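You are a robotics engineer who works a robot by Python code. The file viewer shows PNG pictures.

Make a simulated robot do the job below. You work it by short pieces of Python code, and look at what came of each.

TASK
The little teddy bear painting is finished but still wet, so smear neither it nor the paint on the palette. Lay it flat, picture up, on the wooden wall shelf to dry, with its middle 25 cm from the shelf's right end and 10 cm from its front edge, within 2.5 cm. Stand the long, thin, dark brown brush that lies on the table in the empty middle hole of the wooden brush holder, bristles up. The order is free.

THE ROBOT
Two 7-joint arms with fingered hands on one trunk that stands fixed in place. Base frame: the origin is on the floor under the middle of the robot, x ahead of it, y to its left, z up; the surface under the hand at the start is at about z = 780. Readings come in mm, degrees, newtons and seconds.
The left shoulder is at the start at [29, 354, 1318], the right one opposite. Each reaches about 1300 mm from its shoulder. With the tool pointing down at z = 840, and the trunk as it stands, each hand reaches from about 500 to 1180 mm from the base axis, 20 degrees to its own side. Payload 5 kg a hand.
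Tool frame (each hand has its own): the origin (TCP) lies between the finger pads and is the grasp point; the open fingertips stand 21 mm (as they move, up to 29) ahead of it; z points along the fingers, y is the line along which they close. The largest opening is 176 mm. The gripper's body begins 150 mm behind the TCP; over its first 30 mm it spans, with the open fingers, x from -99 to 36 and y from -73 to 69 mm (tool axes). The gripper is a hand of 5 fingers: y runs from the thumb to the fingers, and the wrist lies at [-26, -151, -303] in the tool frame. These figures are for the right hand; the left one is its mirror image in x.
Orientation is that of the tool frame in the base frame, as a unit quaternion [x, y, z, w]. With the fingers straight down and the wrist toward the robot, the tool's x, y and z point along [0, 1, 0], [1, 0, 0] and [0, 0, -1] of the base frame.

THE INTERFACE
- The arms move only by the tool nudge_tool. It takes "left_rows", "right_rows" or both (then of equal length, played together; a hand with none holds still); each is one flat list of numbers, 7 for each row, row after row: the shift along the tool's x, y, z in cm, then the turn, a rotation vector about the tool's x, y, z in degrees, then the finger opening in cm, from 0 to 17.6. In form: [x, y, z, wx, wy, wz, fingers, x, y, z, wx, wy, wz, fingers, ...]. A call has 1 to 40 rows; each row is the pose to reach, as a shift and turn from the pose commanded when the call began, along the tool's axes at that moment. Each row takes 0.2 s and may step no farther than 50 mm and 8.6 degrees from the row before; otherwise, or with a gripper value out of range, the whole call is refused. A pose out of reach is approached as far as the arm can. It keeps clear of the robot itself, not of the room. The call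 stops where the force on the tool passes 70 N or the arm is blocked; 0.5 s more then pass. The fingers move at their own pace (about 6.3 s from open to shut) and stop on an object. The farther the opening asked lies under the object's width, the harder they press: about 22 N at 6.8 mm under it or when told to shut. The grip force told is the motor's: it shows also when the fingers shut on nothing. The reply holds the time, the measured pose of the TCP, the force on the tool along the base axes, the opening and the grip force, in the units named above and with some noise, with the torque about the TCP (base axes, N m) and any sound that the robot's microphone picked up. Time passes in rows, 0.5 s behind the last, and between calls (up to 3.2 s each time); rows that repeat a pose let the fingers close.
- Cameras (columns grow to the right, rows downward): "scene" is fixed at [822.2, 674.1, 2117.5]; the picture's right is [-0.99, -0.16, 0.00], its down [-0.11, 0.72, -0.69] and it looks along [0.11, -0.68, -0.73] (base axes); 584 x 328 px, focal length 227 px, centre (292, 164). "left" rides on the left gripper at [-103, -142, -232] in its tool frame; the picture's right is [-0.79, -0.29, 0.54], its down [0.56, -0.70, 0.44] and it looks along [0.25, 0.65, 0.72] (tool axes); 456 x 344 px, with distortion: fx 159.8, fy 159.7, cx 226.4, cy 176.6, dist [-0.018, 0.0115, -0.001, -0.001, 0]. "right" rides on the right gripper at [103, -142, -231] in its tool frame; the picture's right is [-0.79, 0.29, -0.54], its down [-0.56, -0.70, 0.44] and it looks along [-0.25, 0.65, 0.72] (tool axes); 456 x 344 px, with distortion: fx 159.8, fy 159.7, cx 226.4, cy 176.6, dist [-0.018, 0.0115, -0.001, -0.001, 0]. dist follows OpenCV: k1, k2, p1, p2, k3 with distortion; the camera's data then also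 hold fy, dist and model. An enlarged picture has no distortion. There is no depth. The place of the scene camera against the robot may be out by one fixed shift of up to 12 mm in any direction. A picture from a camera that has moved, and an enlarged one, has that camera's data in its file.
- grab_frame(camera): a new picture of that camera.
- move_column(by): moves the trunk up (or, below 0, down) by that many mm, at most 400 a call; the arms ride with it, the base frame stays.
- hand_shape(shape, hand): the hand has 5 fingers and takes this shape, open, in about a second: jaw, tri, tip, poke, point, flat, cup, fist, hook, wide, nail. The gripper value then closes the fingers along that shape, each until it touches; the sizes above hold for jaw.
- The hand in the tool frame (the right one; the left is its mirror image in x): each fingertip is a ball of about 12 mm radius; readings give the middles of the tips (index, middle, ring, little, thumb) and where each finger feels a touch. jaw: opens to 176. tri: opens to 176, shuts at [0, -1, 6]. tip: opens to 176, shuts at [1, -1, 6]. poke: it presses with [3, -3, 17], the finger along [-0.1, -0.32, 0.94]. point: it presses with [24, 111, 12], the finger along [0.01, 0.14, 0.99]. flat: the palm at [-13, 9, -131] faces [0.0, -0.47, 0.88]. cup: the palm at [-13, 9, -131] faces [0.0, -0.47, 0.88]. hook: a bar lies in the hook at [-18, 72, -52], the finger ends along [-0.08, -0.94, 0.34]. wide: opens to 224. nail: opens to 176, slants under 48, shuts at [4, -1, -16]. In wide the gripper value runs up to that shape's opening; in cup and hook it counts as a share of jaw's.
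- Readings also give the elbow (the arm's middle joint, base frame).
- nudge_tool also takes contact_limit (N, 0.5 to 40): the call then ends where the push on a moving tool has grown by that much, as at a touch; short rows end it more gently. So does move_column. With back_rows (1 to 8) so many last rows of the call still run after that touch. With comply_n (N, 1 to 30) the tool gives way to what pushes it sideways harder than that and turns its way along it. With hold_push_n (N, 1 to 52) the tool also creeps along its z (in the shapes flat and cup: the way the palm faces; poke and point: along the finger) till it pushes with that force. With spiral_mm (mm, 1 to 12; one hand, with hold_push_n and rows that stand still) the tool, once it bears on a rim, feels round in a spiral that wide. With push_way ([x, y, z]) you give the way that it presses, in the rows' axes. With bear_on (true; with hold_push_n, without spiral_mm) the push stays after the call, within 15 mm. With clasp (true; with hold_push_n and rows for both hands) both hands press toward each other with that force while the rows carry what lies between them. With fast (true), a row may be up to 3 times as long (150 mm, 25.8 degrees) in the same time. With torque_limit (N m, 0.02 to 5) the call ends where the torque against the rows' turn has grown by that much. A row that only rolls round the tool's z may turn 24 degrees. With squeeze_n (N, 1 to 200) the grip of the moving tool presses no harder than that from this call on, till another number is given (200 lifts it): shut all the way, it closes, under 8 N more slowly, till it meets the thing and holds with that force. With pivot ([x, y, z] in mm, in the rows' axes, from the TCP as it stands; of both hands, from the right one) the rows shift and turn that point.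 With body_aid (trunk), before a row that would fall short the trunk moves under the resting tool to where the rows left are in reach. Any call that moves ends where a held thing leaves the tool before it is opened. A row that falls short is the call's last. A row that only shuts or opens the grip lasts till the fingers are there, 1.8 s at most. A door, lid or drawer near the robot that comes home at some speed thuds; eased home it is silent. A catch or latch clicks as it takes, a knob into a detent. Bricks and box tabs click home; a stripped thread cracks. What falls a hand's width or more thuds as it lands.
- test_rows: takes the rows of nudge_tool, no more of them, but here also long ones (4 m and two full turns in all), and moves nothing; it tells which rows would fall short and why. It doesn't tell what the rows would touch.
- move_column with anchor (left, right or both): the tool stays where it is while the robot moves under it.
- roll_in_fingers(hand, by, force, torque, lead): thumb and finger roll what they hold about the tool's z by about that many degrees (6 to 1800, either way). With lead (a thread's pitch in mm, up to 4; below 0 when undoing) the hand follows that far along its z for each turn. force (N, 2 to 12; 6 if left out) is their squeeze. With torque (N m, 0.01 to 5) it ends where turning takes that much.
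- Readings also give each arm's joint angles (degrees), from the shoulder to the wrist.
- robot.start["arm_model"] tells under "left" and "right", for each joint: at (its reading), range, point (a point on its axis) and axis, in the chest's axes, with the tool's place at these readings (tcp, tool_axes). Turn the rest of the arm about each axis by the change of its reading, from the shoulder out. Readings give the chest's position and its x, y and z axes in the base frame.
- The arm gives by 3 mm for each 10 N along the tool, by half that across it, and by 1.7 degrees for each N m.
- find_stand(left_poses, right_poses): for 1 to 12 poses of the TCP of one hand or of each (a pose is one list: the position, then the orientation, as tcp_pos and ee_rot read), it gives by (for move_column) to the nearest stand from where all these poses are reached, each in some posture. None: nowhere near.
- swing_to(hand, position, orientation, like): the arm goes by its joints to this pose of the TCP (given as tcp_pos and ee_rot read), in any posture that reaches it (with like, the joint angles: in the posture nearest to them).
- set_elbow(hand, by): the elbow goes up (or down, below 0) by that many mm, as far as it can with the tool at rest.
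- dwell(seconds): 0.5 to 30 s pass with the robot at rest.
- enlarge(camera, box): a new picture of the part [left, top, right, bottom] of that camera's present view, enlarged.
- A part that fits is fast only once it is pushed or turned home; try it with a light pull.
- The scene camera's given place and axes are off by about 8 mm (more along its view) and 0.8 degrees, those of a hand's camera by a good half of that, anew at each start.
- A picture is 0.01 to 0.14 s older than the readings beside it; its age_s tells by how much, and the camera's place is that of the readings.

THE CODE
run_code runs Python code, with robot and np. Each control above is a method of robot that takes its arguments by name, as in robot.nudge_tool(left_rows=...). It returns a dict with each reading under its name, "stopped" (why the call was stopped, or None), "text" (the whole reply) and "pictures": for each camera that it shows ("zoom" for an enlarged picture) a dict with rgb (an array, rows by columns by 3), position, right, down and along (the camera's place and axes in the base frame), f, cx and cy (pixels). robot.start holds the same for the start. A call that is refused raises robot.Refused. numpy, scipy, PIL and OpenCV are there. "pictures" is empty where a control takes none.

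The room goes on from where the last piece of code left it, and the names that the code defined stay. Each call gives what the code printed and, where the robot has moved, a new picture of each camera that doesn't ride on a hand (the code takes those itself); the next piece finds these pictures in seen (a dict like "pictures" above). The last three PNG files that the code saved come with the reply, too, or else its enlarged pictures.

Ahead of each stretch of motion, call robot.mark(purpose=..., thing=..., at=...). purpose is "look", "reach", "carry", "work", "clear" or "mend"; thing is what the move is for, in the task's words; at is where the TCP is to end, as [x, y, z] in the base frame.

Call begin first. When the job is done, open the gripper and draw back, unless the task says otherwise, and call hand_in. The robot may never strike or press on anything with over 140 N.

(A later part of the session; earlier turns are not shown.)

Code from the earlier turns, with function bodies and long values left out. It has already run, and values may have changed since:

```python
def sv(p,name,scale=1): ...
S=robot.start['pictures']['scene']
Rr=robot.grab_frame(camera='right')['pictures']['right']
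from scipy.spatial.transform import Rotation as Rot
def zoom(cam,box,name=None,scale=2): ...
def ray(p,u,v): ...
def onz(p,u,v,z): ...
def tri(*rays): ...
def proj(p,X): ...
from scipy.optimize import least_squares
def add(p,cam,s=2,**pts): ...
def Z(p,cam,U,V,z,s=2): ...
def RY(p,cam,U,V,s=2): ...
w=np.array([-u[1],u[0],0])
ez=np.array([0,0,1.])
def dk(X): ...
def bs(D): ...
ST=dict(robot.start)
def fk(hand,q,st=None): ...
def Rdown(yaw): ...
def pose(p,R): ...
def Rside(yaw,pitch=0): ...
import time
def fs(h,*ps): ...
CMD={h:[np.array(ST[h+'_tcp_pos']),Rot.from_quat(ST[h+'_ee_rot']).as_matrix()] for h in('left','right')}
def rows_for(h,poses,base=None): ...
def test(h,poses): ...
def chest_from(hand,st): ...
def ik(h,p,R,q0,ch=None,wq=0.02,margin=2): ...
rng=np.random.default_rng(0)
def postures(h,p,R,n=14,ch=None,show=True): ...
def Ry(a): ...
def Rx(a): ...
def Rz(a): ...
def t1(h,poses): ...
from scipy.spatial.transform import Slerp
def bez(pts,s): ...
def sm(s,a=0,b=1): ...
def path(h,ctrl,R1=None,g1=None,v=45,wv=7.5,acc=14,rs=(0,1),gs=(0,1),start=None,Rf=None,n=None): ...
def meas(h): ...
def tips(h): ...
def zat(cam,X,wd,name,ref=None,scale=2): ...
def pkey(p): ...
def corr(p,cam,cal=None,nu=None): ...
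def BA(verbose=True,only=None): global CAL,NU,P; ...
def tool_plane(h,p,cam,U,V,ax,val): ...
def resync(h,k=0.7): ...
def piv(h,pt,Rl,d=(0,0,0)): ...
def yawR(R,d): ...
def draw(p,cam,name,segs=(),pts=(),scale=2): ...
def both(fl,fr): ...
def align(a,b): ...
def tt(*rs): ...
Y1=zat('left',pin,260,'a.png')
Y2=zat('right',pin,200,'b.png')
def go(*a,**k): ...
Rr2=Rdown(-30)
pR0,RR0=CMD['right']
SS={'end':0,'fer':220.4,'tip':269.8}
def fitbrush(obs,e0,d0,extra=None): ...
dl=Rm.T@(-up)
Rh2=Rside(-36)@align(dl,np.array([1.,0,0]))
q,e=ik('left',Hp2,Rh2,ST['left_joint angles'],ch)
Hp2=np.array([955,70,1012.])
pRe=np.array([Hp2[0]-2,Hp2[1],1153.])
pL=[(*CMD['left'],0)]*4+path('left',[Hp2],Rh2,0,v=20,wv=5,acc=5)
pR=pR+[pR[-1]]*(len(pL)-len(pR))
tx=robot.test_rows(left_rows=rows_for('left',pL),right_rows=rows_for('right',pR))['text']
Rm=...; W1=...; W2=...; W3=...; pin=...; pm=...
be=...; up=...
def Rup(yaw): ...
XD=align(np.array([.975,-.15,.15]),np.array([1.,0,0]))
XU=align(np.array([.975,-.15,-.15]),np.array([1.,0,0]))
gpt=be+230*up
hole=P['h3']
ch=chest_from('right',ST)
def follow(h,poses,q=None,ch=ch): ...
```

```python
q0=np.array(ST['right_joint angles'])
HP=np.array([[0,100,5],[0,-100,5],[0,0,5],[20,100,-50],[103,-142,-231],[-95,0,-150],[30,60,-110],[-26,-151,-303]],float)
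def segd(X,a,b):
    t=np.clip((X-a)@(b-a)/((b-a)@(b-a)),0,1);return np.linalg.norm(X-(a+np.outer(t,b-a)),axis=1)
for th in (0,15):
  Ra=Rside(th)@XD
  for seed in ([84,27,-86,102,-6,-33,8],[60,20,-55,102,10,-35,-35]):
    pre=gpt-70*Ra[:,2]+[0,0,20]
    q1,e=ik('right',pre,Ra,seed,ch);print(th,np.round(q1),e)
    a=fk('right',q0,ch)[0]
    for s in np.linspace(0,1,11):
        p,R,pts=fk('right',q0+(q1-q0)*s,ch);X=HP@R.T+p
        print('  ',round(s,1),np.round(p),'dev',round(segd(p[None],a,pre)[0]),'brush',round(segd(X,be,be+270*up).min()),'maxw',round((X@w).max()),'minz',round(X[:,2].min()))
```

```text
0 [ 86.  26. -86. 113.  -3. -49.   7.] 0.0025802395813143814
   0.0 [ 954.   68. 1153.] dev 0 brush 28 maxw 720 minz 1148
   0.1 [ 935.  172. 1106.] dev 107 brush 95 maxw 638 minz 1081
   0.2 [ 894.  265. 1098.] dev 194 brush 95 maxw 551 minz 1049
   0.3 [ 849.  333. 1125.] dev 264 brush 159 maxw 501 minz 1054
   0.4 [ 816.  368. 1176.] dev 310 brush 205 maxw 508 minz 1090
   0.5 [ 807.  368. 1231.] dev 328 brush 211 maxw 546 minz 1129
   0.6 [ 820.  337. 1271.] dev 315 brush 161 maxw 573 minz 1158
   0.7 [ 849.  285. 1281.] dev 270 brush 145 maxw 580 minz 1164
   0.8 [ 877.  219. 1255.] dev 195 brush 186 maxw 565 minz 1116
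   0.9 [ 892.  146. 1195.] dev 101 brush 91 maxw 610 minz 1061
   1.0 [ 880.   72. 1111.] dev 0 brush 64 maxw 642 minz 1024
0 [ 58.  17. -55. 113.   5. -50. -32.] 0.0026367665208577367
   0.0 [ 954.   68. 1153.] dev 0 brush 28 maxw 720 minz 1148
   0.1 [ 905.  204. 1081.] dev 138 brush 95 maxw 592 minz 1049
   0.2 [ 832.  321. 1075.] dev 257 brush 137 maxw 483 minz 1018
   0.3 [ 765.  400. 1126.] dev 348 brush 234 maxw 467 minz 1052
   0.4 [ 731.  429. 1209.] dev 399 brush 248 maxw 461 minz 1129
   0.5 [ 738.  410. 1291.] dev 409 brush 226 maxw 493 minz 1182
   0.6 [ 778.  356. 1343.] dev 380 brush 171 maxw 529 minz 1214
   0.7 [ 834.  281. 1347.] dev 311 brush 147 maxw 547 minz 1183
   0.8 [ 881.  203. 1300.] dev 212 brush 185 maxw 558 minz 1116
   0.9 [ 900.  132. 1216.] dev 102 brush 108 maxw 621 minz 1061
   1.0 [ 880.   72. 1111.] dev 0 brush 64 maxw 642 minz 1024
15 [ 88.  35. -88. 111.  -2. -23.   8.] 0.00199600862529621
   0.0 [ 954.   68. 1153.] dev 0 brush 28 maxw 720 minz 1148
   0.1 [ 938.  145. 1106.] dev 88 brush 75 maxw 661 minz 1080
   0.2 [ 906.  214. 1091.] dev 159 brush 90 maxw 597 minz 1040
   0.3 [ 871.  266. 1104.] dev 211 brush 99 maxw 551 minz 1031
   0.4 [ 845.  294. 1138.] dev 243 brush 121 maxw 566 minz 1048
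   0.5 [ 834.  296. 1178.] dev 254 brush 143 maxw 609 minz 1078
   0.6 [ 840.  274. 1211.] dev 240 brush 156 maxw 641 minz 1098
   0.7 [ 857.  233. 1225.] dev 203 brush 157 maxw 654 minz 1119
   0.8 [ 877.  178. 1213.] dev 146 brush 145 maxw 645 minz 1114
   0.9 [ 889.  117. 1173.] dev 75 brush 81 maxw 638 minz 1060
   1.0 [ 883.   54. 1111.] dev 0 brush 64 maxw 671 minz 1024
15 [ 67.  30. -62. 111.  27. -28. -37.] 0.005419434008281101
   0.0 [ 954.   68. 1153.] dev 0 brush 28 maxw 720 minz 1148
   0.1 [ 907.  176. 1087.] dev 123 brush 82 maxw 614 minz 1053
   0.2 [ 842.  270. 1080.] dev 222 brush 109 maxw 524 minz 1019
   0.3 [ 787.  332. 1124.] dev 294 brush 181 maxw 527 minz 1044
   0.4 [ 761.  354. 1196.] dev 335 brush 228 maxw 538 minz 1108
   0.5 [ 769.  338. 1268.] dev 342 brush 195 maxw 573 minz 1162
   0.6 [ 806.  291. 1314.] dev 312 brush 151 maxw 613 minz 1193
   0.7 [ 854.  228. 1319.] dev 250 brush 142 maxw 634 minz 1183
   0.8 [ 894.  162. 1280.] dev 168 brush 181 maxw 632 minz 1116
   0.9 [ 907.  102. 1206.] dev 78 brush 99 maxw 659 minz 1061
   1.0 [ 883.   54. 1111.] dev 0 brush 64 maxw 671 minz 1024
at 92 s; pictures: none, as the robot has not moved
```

```python
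def handsph(h,g=0):
    o=g/2
    S_=[(8,10+o,-15,12),(10,35+o*.8,-22,15),(15,60+o*.6,-55,16),(18,55+o*.3,-85,15),(22,50,-118,20),
        (2,-13-o,-17,14),(2,-40-o*.7,-33,19),(2,-40-o*.6,-58,15),(2,-40-o*.5,-82,19),(2,-48-o*.3,-120,26),(2,-55,-155,24),
        (-18,45,-68,16),(-17,10,-68,16),(-17,-7,-85,12),(-46,45,-72,16),(-44,5,-78,16),(-72,35,-85,16),(-66,0,-92,15),
        (103,-142,-231,22),(70,-130,-240,12),(40,-120,-250,12),(-26,-151,-303,75),(-26,-105,-255,60)]
    for x in (15,-15,-45,-78):
        for y,z in ((45,-122),(10,-150),(-25,-178),(-55,-205)): S_.append((x,y,z,25))
    S_=np.array(S_,float)
    if h=='left': S_[:,0]*=-1
    return S_
def world(h,p,R,g=0):
    S_=handsph(h,g);return S_[:,:3]@R.T+p,S_[:,3]
LX,LR=world('left',*meas('left'))
def clear(p,R,g):
    X,r_=world('right',p,R,g)
    return (np.linalg.norm(X[:,None]-LX[None],axis=2)-r_[:,None]-LR[None]).min(),(segd(X,be,be+270*up)-r_-4).min()
for th in (15,30,45,60):
    Ra=Rside(th)@XD;print(th,np.round(clear(gpt+7*Ra[:,2],Ra,20)),np.round(clear(gpt-50*Ra[:,2],Ra,20)),np.round(ik('right',gpt,Ra,[84,27,-86,102,-6,-33,8],ch)[0]))
def jpath(q0,q1,ctrl,n=30):
    p0=CMD['right'][0];out=[];qs=[]
    for s in np.linspace(0,1,n+1)[1:]:
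        qr=q0+(q1-q0)*s;pt=bez([p0]+ctrl,s)
        f=lambda x:np.r_[fk('right',np.r_[x,qr[4:]],ch)[0]-pt,0.05*(x[2]-qr[2])]
        x=least_squares(f,qs[-1][:4] if qs else qr[:4]).x;q=np.r_[x,qr[4:]];qs.append(q)
        out.append((pt,fk('right',q,ch)[1],20))
    return out,qs
Rhold=Rside(-58)@XD
for th in (15,30,45):
  Ra=Rside(th)@XD;pre=gpt-45*Ra[:,2]
  for seed in ([95,27,-100,102,-13,-25,25],[84,27,-86,102,-6,-20,8],[65,25,-60,102,40,-20,-50]):
    q1,e=ik('right',pre,Ra,seed,ch)
    ps,qs=jpath(q0,q1,[pre+[0,-20,110],pre])
    gs_=np.maximum(20,176-5.6*np.arange(1,31))
    cl=np.array([clear(p,R,g) for (p,R,_),g in zip(ps,gs_)])
    rot=sum(np.degrees(Rot.from_matrix(a[1].T@b[1]).magnitude()) for a,b in zip(ps,ps[1:]))
    print(th,np.round(q1),'clear',np.round(cl.min(0)),'rot',round(rot),t1('right',ps+[(gpt,Ra,20),(bs([-260,880,1110]),Rhold,0),(hole+[0,0,250],Rhold,0),(hole+[0,0,165],Rhold,0)])[:150])
```

```text
15 [42.  7.] [52. 52.] [ 85.  30. -87.  99.  -5. -17.   8.]
30 [43.  7.] [53. 52.] [ 87.  32. -87.  90.  -5.   9.   9.]
45 [44.  7.] [53. 52.] [ 88.  29. -87.  76.  -5.  35.  10.]
60 [43.  7.] [56. 52.] [ 89.  20. -88.  55.  -5.  63.   9.]
15 [ 93.  33. -96. 106. -17. -22.  26.] clear [24. 23.] rot 232 right hand would fall short: row 25, 26, 27, 28, 29, 30, 31, 32, 33, 34 (row 25: joint 3, 5 at its end (1 is at the shoulder); short by 2.0 mm and 71.
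15 [ 86.  33. -87. 106.  -4. -21.   8.] clear [19. 19.] rot 232 right hand would fall short: row 25, 26, 27, 28, 29, 30, 31, 32, 33, 34 (row 25: joint 3, 5 at its end (1 is at the shoulder); short by 2.0 mm and 70.
15 [ 62.  26. -57. 106.  33. -27. -49.] clear [12. -5.] rot 239 right hand would fall short: row 23, 24, 25, 26, 27, 28, 29, 30, 31, 32, 33, 34 (row 23: joint 3, 5 at its end (1 is at the shoulder); short by 2.0 mm
30 [ 86.  36. -86.  97. -15.   6.  19.] clear [37. 34.] rot 221 right hand would fall short: row 26, 27, 28, 29, 30, 31, 32, 33, 34 (row 26: joint 3, 5 at its end (1 is at the shoulder); short by 2.0 mm and 85.0 de
30 [ 87.  36. -88.  97.  -5.   6.  10.] clear [35. 33.] rot 221 right hand would fall short: row 26, 27, 28, 29, 30, 31, 32, 33, 34 (row 26: joint 3, 5 at its end (1 is at the shoulder); short by 2.0 mm and 85.0 de
30 [  64.   30.  -55.   97.   95.  -24. -107.] clear [  6. -17.] rot 246 right hand would fall short: row 21, 22, 23, 24, 25, 26, 27, 28, 29, 30, 31, 32, 33, 34 (row 21: joint 3, 5 at its end (1 is at the shoulder); short b
45 [ 87.  34. -86.  83.  -7.  33.  11.] clear [51. 45.] rot 209 right hand would fall short: row 28, 29, 30, 31, 32, 33, 34 (row 28: joint 4 at its end (1 is at the shoulder); short by 6.0 mm and 286.0 degrees; ano
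45 [ 88.  34. -87.  83.  -5.  33.  10.] clear [51. 45.] rot 209 right hand would fall short: row 28, 29, 30, 31, 32, 33, 34 (row 28: the arm is stretched; short by 6.0 mm and 286.0 degrees; another posture of the a
45 [  98.   33. -104.   83.   19.   34.   -7.] clear [51. 45.] rot 208 right hand would fall short: row 28 (row 28: the arm is stretched; short by 6.0 mm and 291.0 degrees; another posture of the arm reaches the last pose
at 92 s; pictures: scene
```

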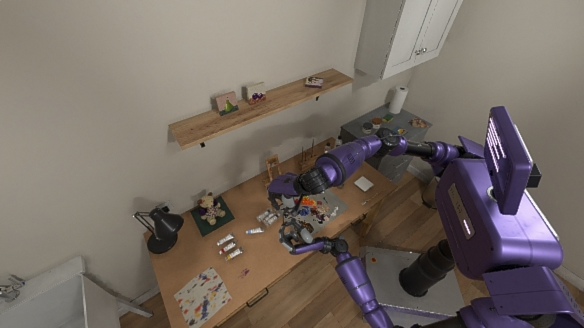

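```python
def rows_for(h,poses,base=None):
    p0,R0=base or CMD[h];out=[];prev=np.zeros(3)
    for p,R,g in poses:
        rv=Rot.from_matrix(R0.T@R).as_rotvec(degrees=True);n=np.linalg.norm(rv)
        if n>1:
            alt=rv*(n-360)/n
            if np.linalg.norm(alt-prev)<np.linalg.norm(rv-prev): rv=alt
        prev=rv
        out+=list(R0.T@(np.array(p)-p0)/10)+list(rv)+[g/10]
    return [float(x) for x in out]
p0,R0=CMD['right']
def mk(th,bump,via,n=12):
    Ra=Rside(th)@XD;pre=gpt-45*Ra[:,2]
    rv=Rot.from_matrix(R0.T@Ra).as_rotvec(degrees=True)
    Rf=lambda s:R0@Rot.from_rotvec(rv*s+4*s*(1-s)*np.array(bump),degrees=True).as_matrix()
    ctrl=[pre+via,pre]
    return [(bez([p0]+ctrl,s),Rf(s),20) for s in np.linspace(0,1,n+1)[1:]],Ra,Rf,ctrl
tail=lambda Ra:[(gpt,Ra,20),(bs([-260,880,1110]),Rhold,0),(hole+[0,0,250],Rhold,0),(hole+[0,0,165],Rhold,0)]
t0=time.time();good=[];N=0
from collections import Counter
cnt=Counter()
while time.time()-t0<50:
    th=rng.uniform(-20,50);bump=rng.normal(0,22,3);via=np.array([0,-30,110])+rng.normal(0,40,3)
    ps,Ra,_,_=mk(th,bump,via)
    cl=np.array([clear(p,R,g) for (p,R,_),g in zip(ps,np.linspace(165,20,12))]).min()
    if cl<20: continue
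    tx=t1('right',ps+tail(Ra));N+=1;cnt[tx[tx.find('('):tx.find(';')][:45]]+=1
    if tx.startswith('every'):
        rot=sum(np.degrees(Rot.from_matrix(a[1].T@b[1]).magnitude()) for a,b in zip([(p0,R0)]+ps,ps))
        good.append((rot,th,bump,via,cl))
print(N,cnt.most_common(12));good.sort(key=lambda g:g[0])
for g_ in good[:15]: print(round(g_[0]),round(g_[1]),np.round(g_[2]),np.round(g_[3]),round(g_[4]))
```

```text
40 [('(row 11: joint 5, 7 at its end (1 is at the s', 6), ('(row 10: joint 5 at its end (1 is at the shou', 4), ('(row 12: joint 5, 7 at its end (1 is at the s', 4), ('(row 9: joint 5 at its end (1 is at the shoul', 3), ('(row 10: joint 3, 5 at its end (1 is at the s', 3), ('(row 5: joint 3, 5 at its end (1 is at the sh', 3), ('(row 15: joint 3, 5 at its end (1 is at the s', 2), ('(row 8: joint 5 at its end (1 is at the shoul', 2), ('(row 7: joint 3, 5 at its end (1 is at the sh', 2), ('(row 8: joint 3, 5 at its end (1 is at the sh', 2), ('(row 9: joint 3, 5 at its end (1 is at the sh', 1), ('(row 7: joint 5 at its end (1 is at the shoul', 1)]
at 92 s; pictures: scene
```

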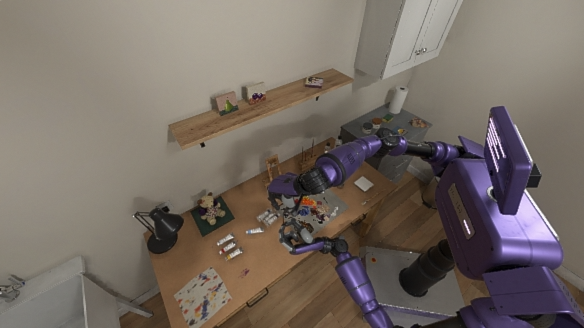

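```python
t0=time.time()
def carry(pa,Ra,bump,n=10,Rend=None,pend=None,mid=None):
    Rend=Rhold if Rend is None else Rend
    pend=hole+[0,0,255] if pend is None else pend
    rv=Rot.from_matrix(Rend@Ra.T).as_rotvec()
    mid=bs([-400,850,1100]) if mid is None else mid
    return [(bez([pa,mid+[0,0,bump],pend],s),Rot.from_rotvec(rv*s).as_matrix()@Ra,0) for s in np.linspace(0,1,n+1)[1:]]
for th in (35,45):
    Ra=Rside(th)@XD;pre=gpt-45*Ra[:,2]
    q1,e=ik('right',pre,Ra,[84,27,-86,90,-6,20,8],ch)
    ps,qs=jpath(q0,q1,[pre+[0,-20,110],pre],n=14)
    tx=t1('right',ps+[(gpt,Ra,20)]);print(th,tx[:160])
    if tx.startswith('every'):
        for b in (-60,0,60,120,200,280):
            print('   ',b,t1('right',ps+[(gpt,Ra,20)]+carry(gpt,Ra,b)+[(hole+[0,0,165],Rhold,0)])[:170])
print(time.time()-t0)
```

```text
35 every row is in reach
    -60 every row is in reach
    0 every row is in reach
    60 every row is in reach
    120 every row is in reach
    200 every row is in reach
    280 every row is in reach
45 every row is in reach
    -60 every row is in reach
    0 every row is in reach
    60 every row is in reach
    120 every row is in reach
    200 every row is in reach
    280 every row is in reach
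4.962329149246216
at 92 s; pictures: scene
```

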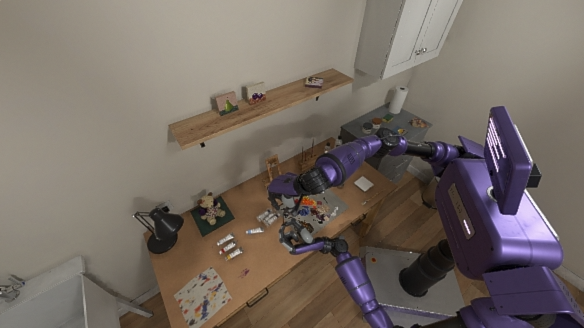

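```python
Zc=zoom('scene',[335,20,475,180],'a.png')
def onw(p,cam,U,V,wv,s=2):
    o,d=RY(p,cam,U,V,s);return o+d*(wv-o@w)/(d@w)
c0=onw(S,'scene',357,68,1197,1);print('cab back',dk(c0),'front',dk(Z(S,'scene',383,77,c0[2],1)))
print('tri',dk(tri(RY(S,'scene',383,77,1),RY(Rr,'right',558,625))[0]))
TH=40;Ra=Rside(TH)@XD;pre=gpt-Ra@[3,-.5,-7]-40*np.array([np.cos(np.radians(TH)),np.sin(np.radians(TH)),0])
q1,e=ik('right',pre,Ra,[84,27,-86,90,-6,20,8],ch);print(q1)
ps,qs=jpath(q0,q1,[pre+[0,-20,110],pre],n=60)
Rf0=fk('right',q0,ch)[1]
sl=Slerp(np.linspace(0,1,61),Rot.from_matrix([Rf0]+[p[1] for p in ps]))
dR=Rot.from_matrix(CMD['right'][1]@sl(0).as_matrix().T).as_rotvec()
Rf=lambda s:Rot.from_rotvec(dR*(1-s)).as_matrix()@sl(min(s,1)).as_matrix()
mv=path('right',[pre+[0,-20,110],pre],None,20,v=30,wv=7,acc=10,gs=(0,.001),Rf=Rf)
print(len(mv),np.array([clear(p,R,g) for (p,R,_),g in zip(mv,np.maximum(20,176-5*np.arange(len(mv))))]).min(0))
print(t1('right',mv))
print(t1('right',mv[1::2]+[(gpt,Ra,20)]+carry(gpt,Ra,0)+[(hole+[0,0,165],Rhold,0)]))
```

```text
cab back [ 354.686 1197.    1365.023] front [ 394.852  987.007 1365.023]
tri [ 298.479  925.359 1413.134]
[ 87.084  33.901 -87.032  86.569  -5.89   24.545  10.252]
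34 [35.327 32.723]
every row is in reach
every row is in reach
at 92 s; pictures: scene, a.png
```

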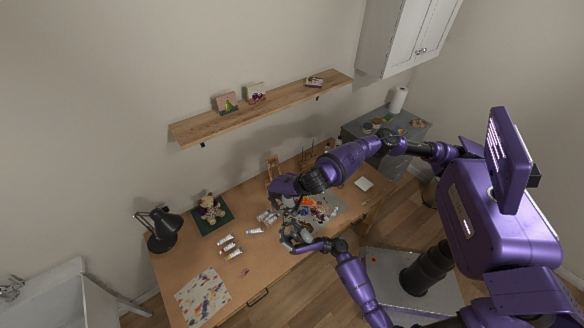

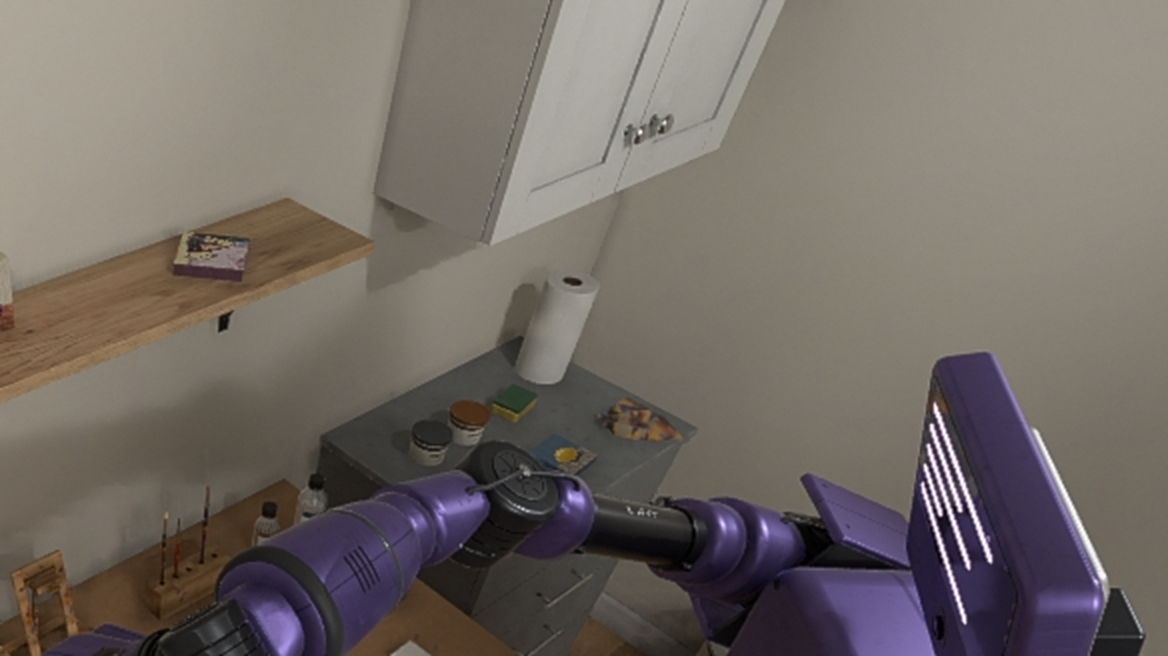

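```python
robot.mark(purpose='mend',thing='dark brown brush',at=[float(x) for x in pre])
r=robot.hand_shape(shape='nail',hand='right');ST.update(r)
go(right=mv)
print(ST['left_tcp_pos'],ST.get('left_touch'))
pm,Rm=meas('left');pin=pm+Rm@[-2,-.5,-5.3];pr0,Rr0=meas('right')
W1=zat('left',gpt,150,'a.png');W2=zat('right',gpt-[0,0,30],150,'b.png');W3=zat('scene',gpt,60,'c.png')
```

```text
right err [-0.074 -2.046  0.235] [ 0.19   0.161 -0.185]
stopped: None
time: 100.0
right_tcp_pos: [924.0, 49.7, 1082.9]
right_ee_rot: [-0.206, 0.73, 0.273, 0.592]
right_ft_force: [-1.0, 0.3, 0.4]
right_torque: [0.0, -0.01, -0.01]
right_width: 22.1
right_gripper_force: 0.0
right_shape: nail
right_fingertips: [[8.5, 25.2, -12.9], [-23.6, -9.3, -85.5], [-46.0, -13.4, -97.0], [-64.0, -13.8, -107.5], [2.7, -24.4, -16.1]]
right_joint angles: [70.2, 30.0, -61.1, 86.8, -48.6, 32.0, 40.7]
right_elbow: [457.5, -578.4, 1046.4]
right joints allow a turn about the tool's z of: [130.0, -200.0]
trunk travel left (down, up): [-376.0, 425.0]
chest position: [37.5, -0.2, 1216.9]
chest axes: [[0.9952, 0.0, -0.0975], [0.0, 1.0, 0.0], [0.0975, 0.0, 0.9952]]
[954.2, 70.4, 1011.4] [[-0.2, 3.1, -7.1], None, None, None, [0.8, -2.6, -6.7]]
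at 100 s; pictures: scene, a.png, b.png, c.png
```

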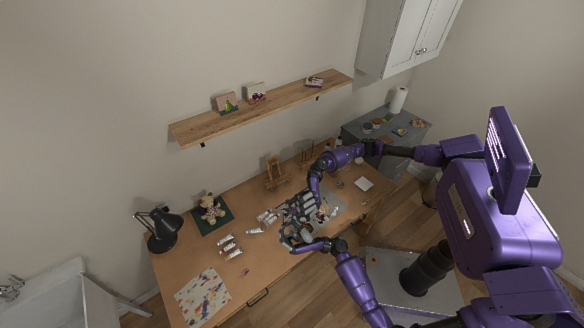

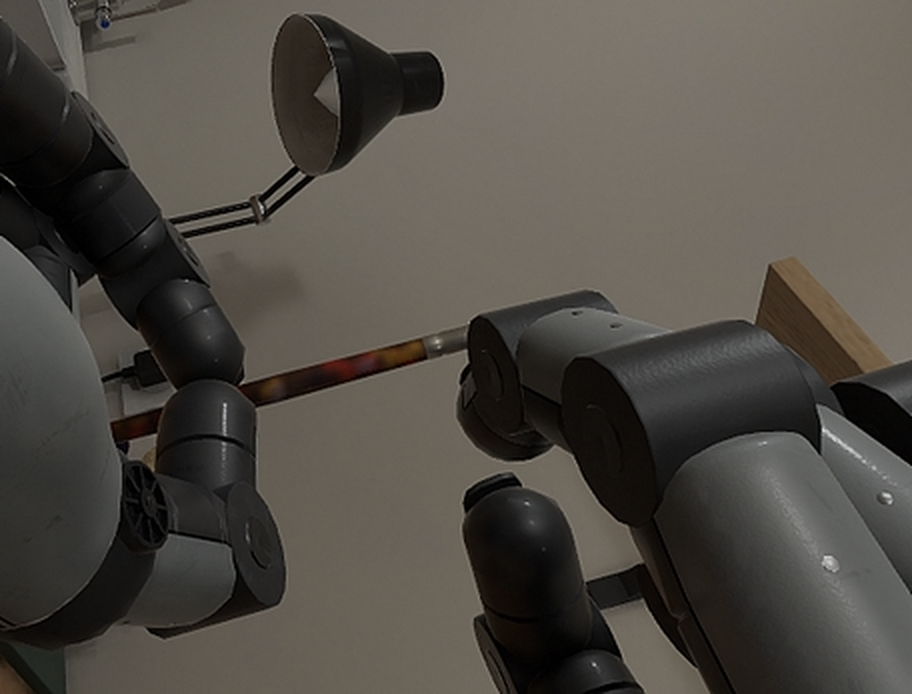

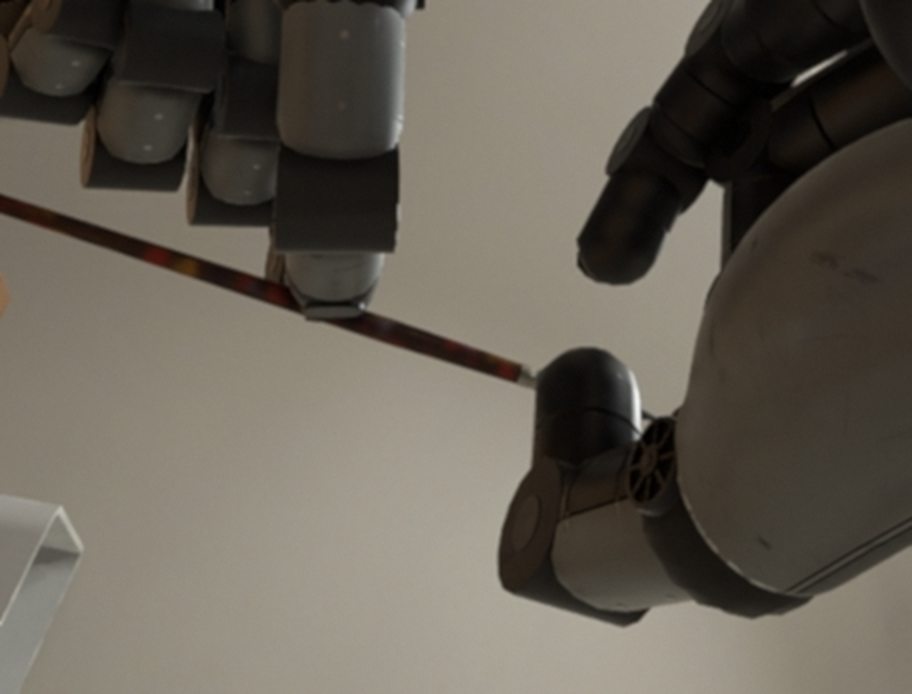

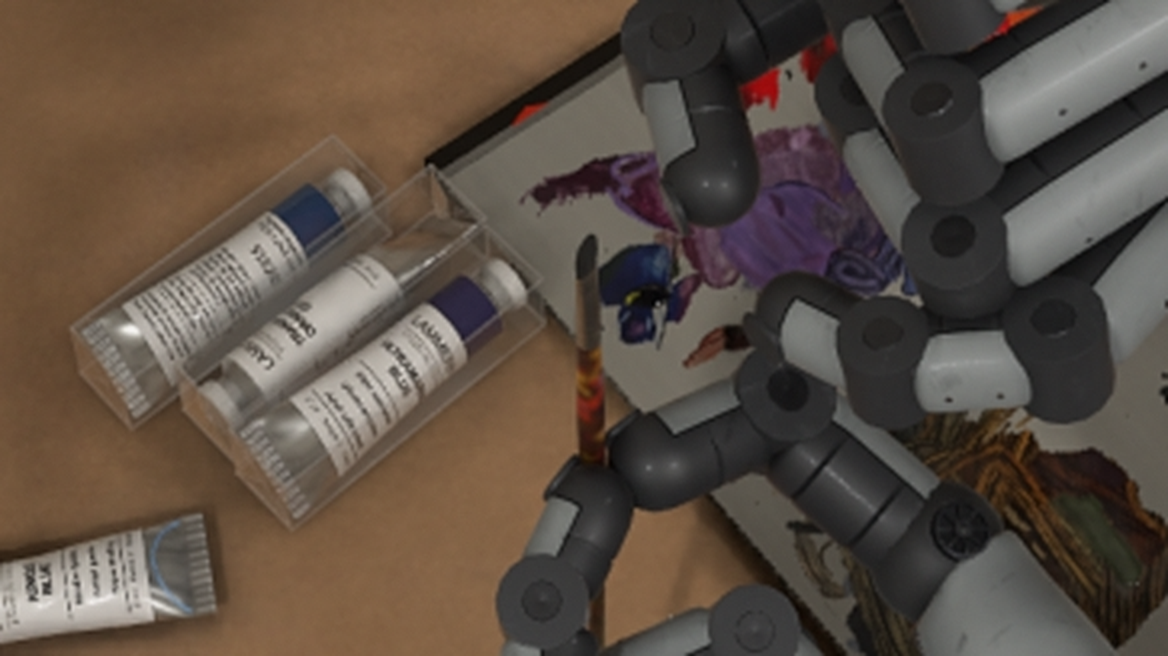

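```python
ix=tt(RY(W1,'left',510,408),RY(W2,'right',620,241),RY(W3,'scene',797,313))
th_=tt(RY(W1,'left',520,541),RY(W2,'right',587,400),RY(W3,'scene',713,181))
bf=tt(RY(W1,'left',425,348),RY(W2,'right',520,374),RY(W3,'scene',588,347))
be,up=fitbrush([('fer',W1,'left',425,348),('l',W1,'left',120,429),('fer',W2,'right',520,374),('l',W2,'right',5,205),('tip',W3,'scene',590,234),('fer',W3,'scene',588,347),('l',W3,'scene',598,630)],be,ez)
gpt=be+212*up;print(Rr0.T@(gpt-pr0),Rr0.T@-up)
LX,LR=world('left',*meas('left'))
d=Rr0.T@(gpt-pr0)-np.array([4,0,-8.]);print(d,clear(pr0+Rr0@d,Rr0,20))
```

```text
[ 896.2   61.6 1080.2] tool [  8.9  26.  -12.8] [1.4, 0.5, 1.3]
[ 926.1   22.  1078.2] tool [  3.5 -23.3 -15.5] [0.5, 1.1, 1.1]
[ 951.2   73.7 1072.4] tool [ 4.9 -0.2 37.4] [0.5, 1.3, 1.1]
end [953.4  76.6 852.2] up [-0.013 -0.017  1.   ] res [-0.1  0.6  1.2 -0.8  0.5  0.1 -1.2  1.4 -1.7  0.6 -0.6  1.3  0.3 -0.
  1.6]
[13.148 -1.702 37.81 ] [ 0.974 -0.15   0.171]
[ 9.148 -1.702 45.81 ] (np.float64(30.53956440241913), np.float64(5.561870028733114))
at 100 s; pictures: none, as the robot has not moved
```

```python
CMD['right']=[pr0.copy(),Rr0.copy()]
q=pr0+Rr0@[8.5,-2.0,45.3]
robot.mark(purpose='reach',thing='dark brown brush',at=[float(x) for x in q])
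go(right=path('right',[pr0+Rr0@[7,-2,18],q],None,20,v=12,acc=4))
pr0,Rr0=meas('right')
W1=zat('left',gpt,90,'a.png');W2=zat('right',gpt,90,'b.png');W3=zat('scene',gpt,45,'c.png')
```

```text
right err [ 0.228  1.546 -0.782] [-0.112 -0.054  0.374]
stopped: None
time: 101.8
right_tcp_pos: [957.7, 79.0, 1066.7]
right_ee_rot: [-0.209, 0.729, 0.274, 0.591]
right_ft_force: [-0.2, 0.7, 0.0]
right_torque: [-0.02, 0.01, -0.04]
right_width: 22.1
right_gripper_force: 0.1
right_shape: nail
right_fingertips: [[8.5, 25.2, -12.9], [-23.6, -9.3, -85.5], [-46.0, -13.4, -97.0], [-64.6, -13.3, -107.3], [2.7, -24.4, -16.1]]
right_joint angles: [70.3, 24.6, -60.4, 79.0, -48.1, 34.4, 36.8]
right_elbow: [473.7, -535.1, 1039.1]
right joints allow a turn about the tool's z of: [120.0, -200.0]
trunk travel left (down, up): [-376.0, 425.0]
chest position: [37.6, -0.3, 1216.9]
chest axes: [[0.9952, 0.0, -0.0975], [0.0, 1.0, 0.0001], [0.0975, -0.0001, 0.9952]]
at 102 s; pictures: scene, a.png, b.png, c.png
```

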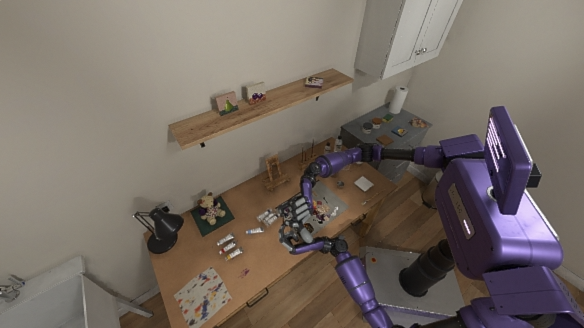

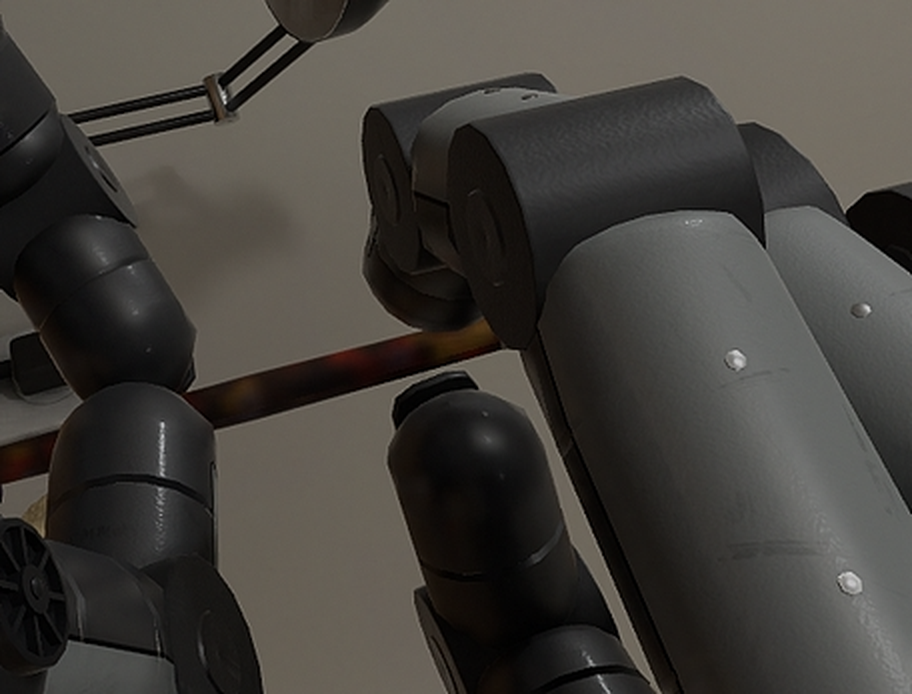

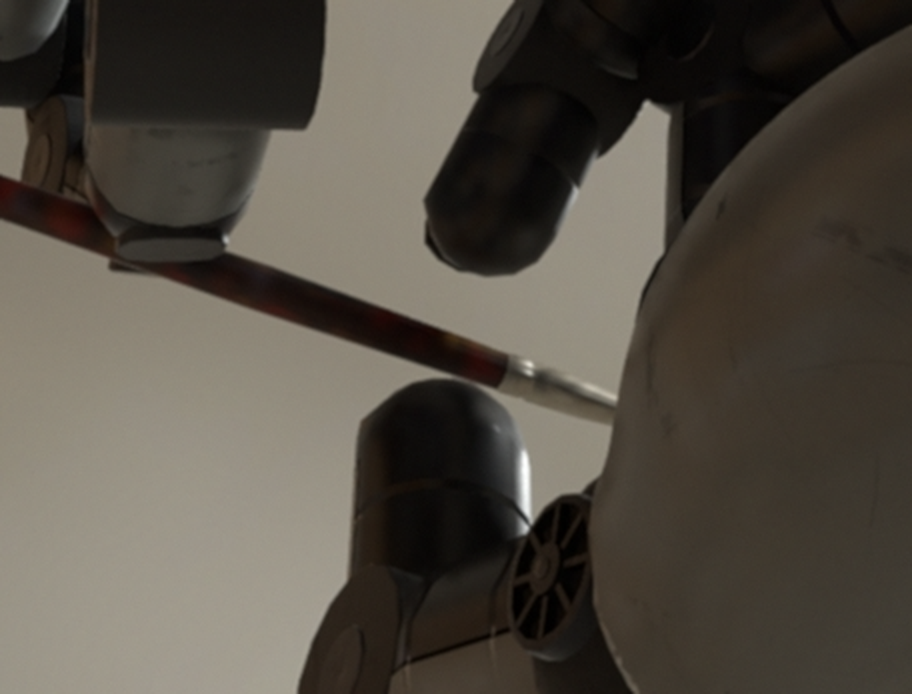

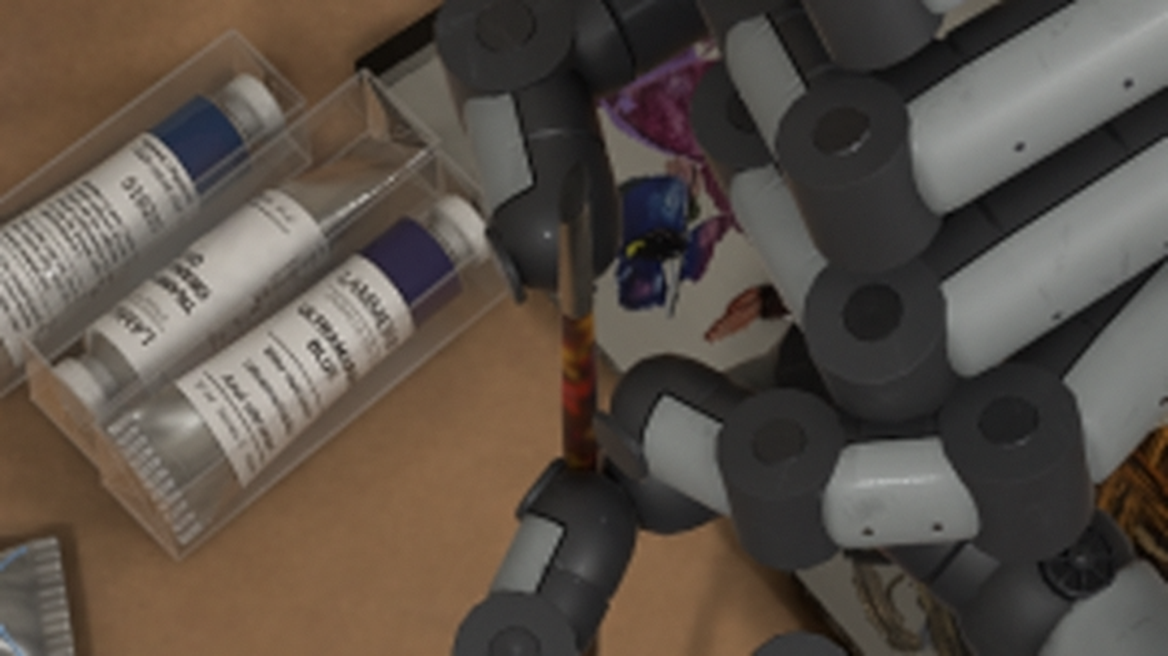

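```python
ix=tt(RY(W1,'left',432,262),RY(W2,'right',494,207),RY(W3,'scene',668,408))
th_=tt(RY(W1,'left',468,468),RY(W2,'right',444,464),RY(W3,'scene',556,231))
n1=tt(RY(W1,'left',430,378),RY(W3,'scene',521,303))
be,up=fitbrush([('l',W1,'left',470,341),('l',W1,'left',215,405),('l',W1,'left',10,461),('fer',W2,'right',504,371),('l',W2,'right',5,198),('tip',W3,'scene',580,162),('fer',W3,'scene',577,314)],be,ez)
gpt=be+212*up;print(Rr0.T@(gpt-pr0),Rr0.T@-up)
```

```text
[ 929.8   88.5 1063.7] tool [  9.1  24.3 -14.3] [2.2, 1.0, 1.5]
[ 959.4   50.2 1062.4] tool [  3.3 -23.7 -16.7] [1.1, 1.3, 0.5]
[ 963.3   66.7 1059.9] tool [  5.2 -13.9  -2.7] [0.4, 0.4]
end [957.1  78.4 853.5] up [-0.03  -0.025  0.999] res [-0.2 -0.2  0.6  0.5  0.1 -0.8 -0.  -0.9  0.1 -0.2  1.6  0.5 -0.1]
[ 2.727 -0.334 -8.794] [ 0.97  -0.152  0.189]
at 102 s; pictures: none, as the robot has not moved
```

```python
p,R=CMD['right'];q=p-1.0*R[:,2]
go(right=[(q,R,22)]+[(q,R,0)]*2,squeeze_n=5)
print('left',ST['left_width'],ST.get('left_touch'),ST['left_fingertips'],ST['left_ft_force'])
pr0,Rr0=meas('right')
W1=zat('left',gpt,90,'a.png');W2=zat('right',gpt,90,'b.png');W3=zat('scene',gpt,45,'c.png')
```

```text
right err [-0.52   0.789  0.167] [-0.172 -0.162  0.275]
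stopped: None
time: 107.4
right_tcp_pos: [956.2, 77.6, 1067.8]
right_ee_rot: [-0.209, 0.729, 0.273, 0.592]
right_ft_force: [-0.1, 0.1, 0.3]
right_mean force: [0.05, -0.2, 0.29]
right_torque: [0.02, -0.03, -0.03]
right_width: 11.5
right_gripper_force: 4.8
right_shape: nail
right_fingertips: [[4.8, 23.2, -15.1], [-22.1, -5.1, -99.8], [-44.4, -9.0, -111.8], [-65.8, -10.4, -120.9], [4.2, -10.4, -18.4]]
right_joint angles: [70.3, 24.7, -60.4, 79.2, -48.2, 34.3, 37.0]
right_elbow: [472.2, -533.9, 1040.1]
right joints allow a turn about the tool's z of: [120.0, -200.0]
trunk travel left (down, up): [-376.0, 425.0]
chest position: [37.6, -0.2, 1216.9]
chest axes: [[0.9952, 0.0, -0.0975], [0.0, 1.0, 0.0], [0.0975, 0.0, 0.9952]]
left 0.0 [[-0.5, 2.7, -7.2], None, None, None, [0.0, -1.7, -7.1]] [[-4.8, 10.3, -14.9], [14.5, -4.9, -100.7], [44.5, -8.9, -112.1], [64.6, -10.7, -120.2], [-0.8, -11.7, -16.6]] [-0.1, 0.0, -1.2]
at 108 s; pictures: scene, a.png, b.png, c.png
```

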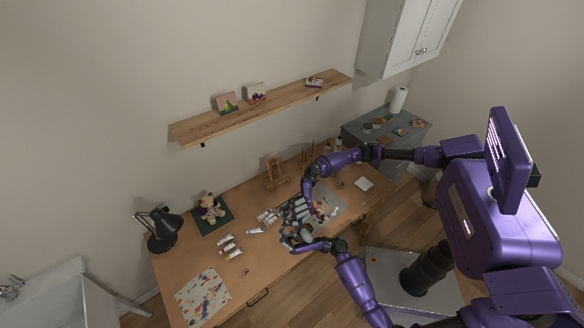

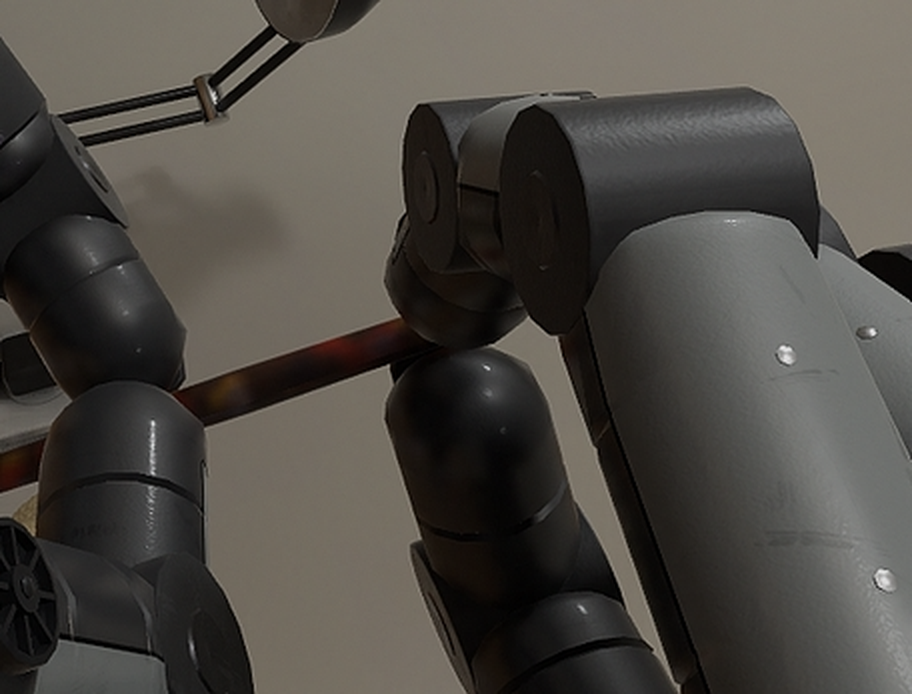

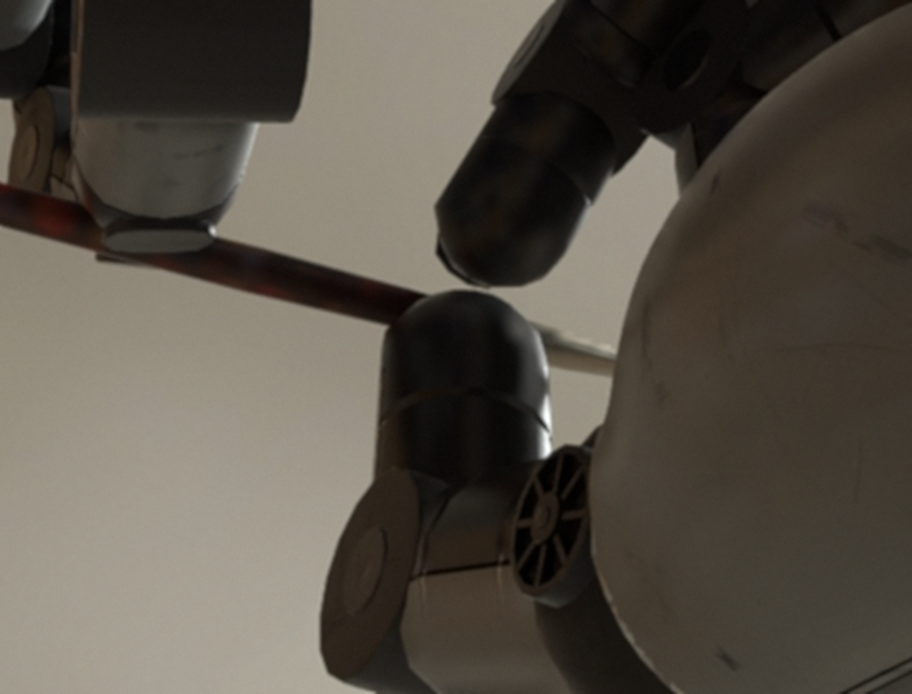

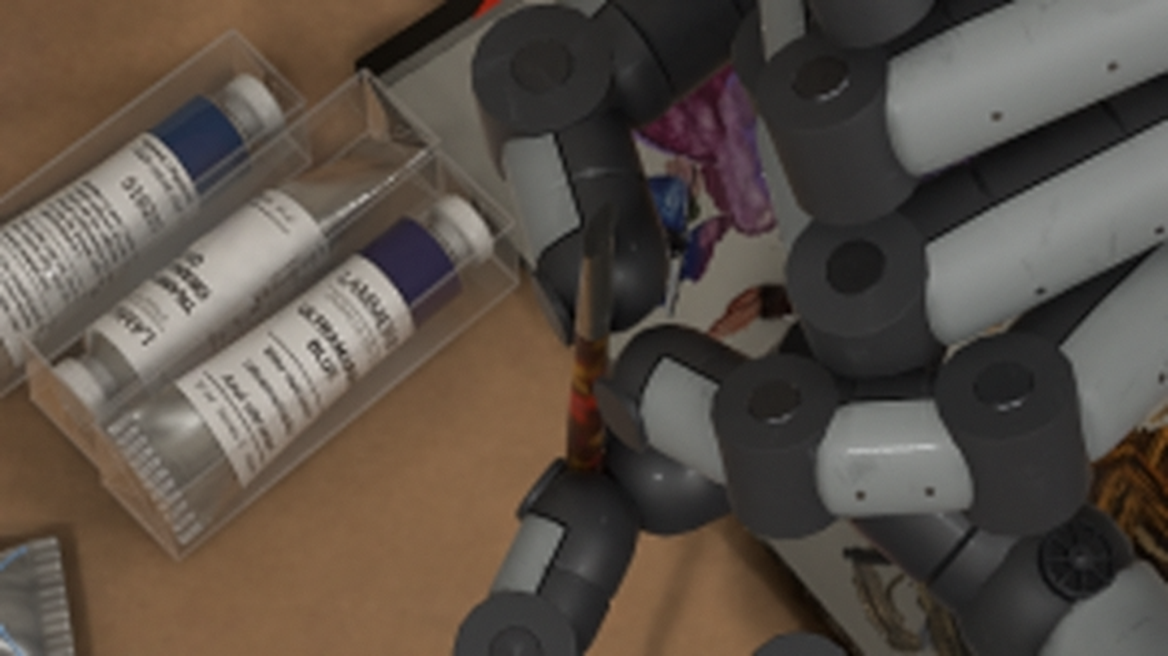

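```python
ix=tt(RY(W1,'left',455,280),RY(W2,'right',505,219),RY(W3,'scene',668,379))
th_=tt(RY(W1,'left',470,428),RY(W2,'right',465,372),RY(W3,'scene',603,273))
be,up=fitbrush([('l',W1,'left',385,340),('l',W1,'left',205,403),('l',W1,'left',10,469),('l',W2,'right',395,305),('l',W2,'right',5,205),('l',W2,'right',600,357),('tip',W3,'scene',606,202),('fer',W3,'scene',592,338),('l',W3,'scene',585,455)],be,ez)
gpt=be+212*up;print(Rr0.T@(gpt-pr0),Rr0.T@-up)
X2=zat('right',pr0+Rr0@[0,50,-60],70,'b.png');X3=zat('scene',pr0+Rr0@[-10,40,-60],45,'c.png');X1=zat('left',pr0+Rr0@[-10,50,-70],200,'a.png')
```

```text
[ 930.6   84.4 1067.5] tool [  5.9  21.2 -14.8] [1.8, 0.3, 1.5]
[ 948.2   59.  1064.2] tool [  4.9  -9.7 -17.5] [0.1, 0.7, 0.6]
end [964.2  68.5 851.7] up [-0.079  0.037  0.996] res [-1.4 -0.2  0.7  0.7  0.8  0.5 -1.3  0.2 -0.3  1.4  0.4 -0.1  1.3]
[ 6.607  3.741 -6.606] [ 0.956 -0.228  0.185]
at 111 s; pictures: b.png, c.png, a.png
```

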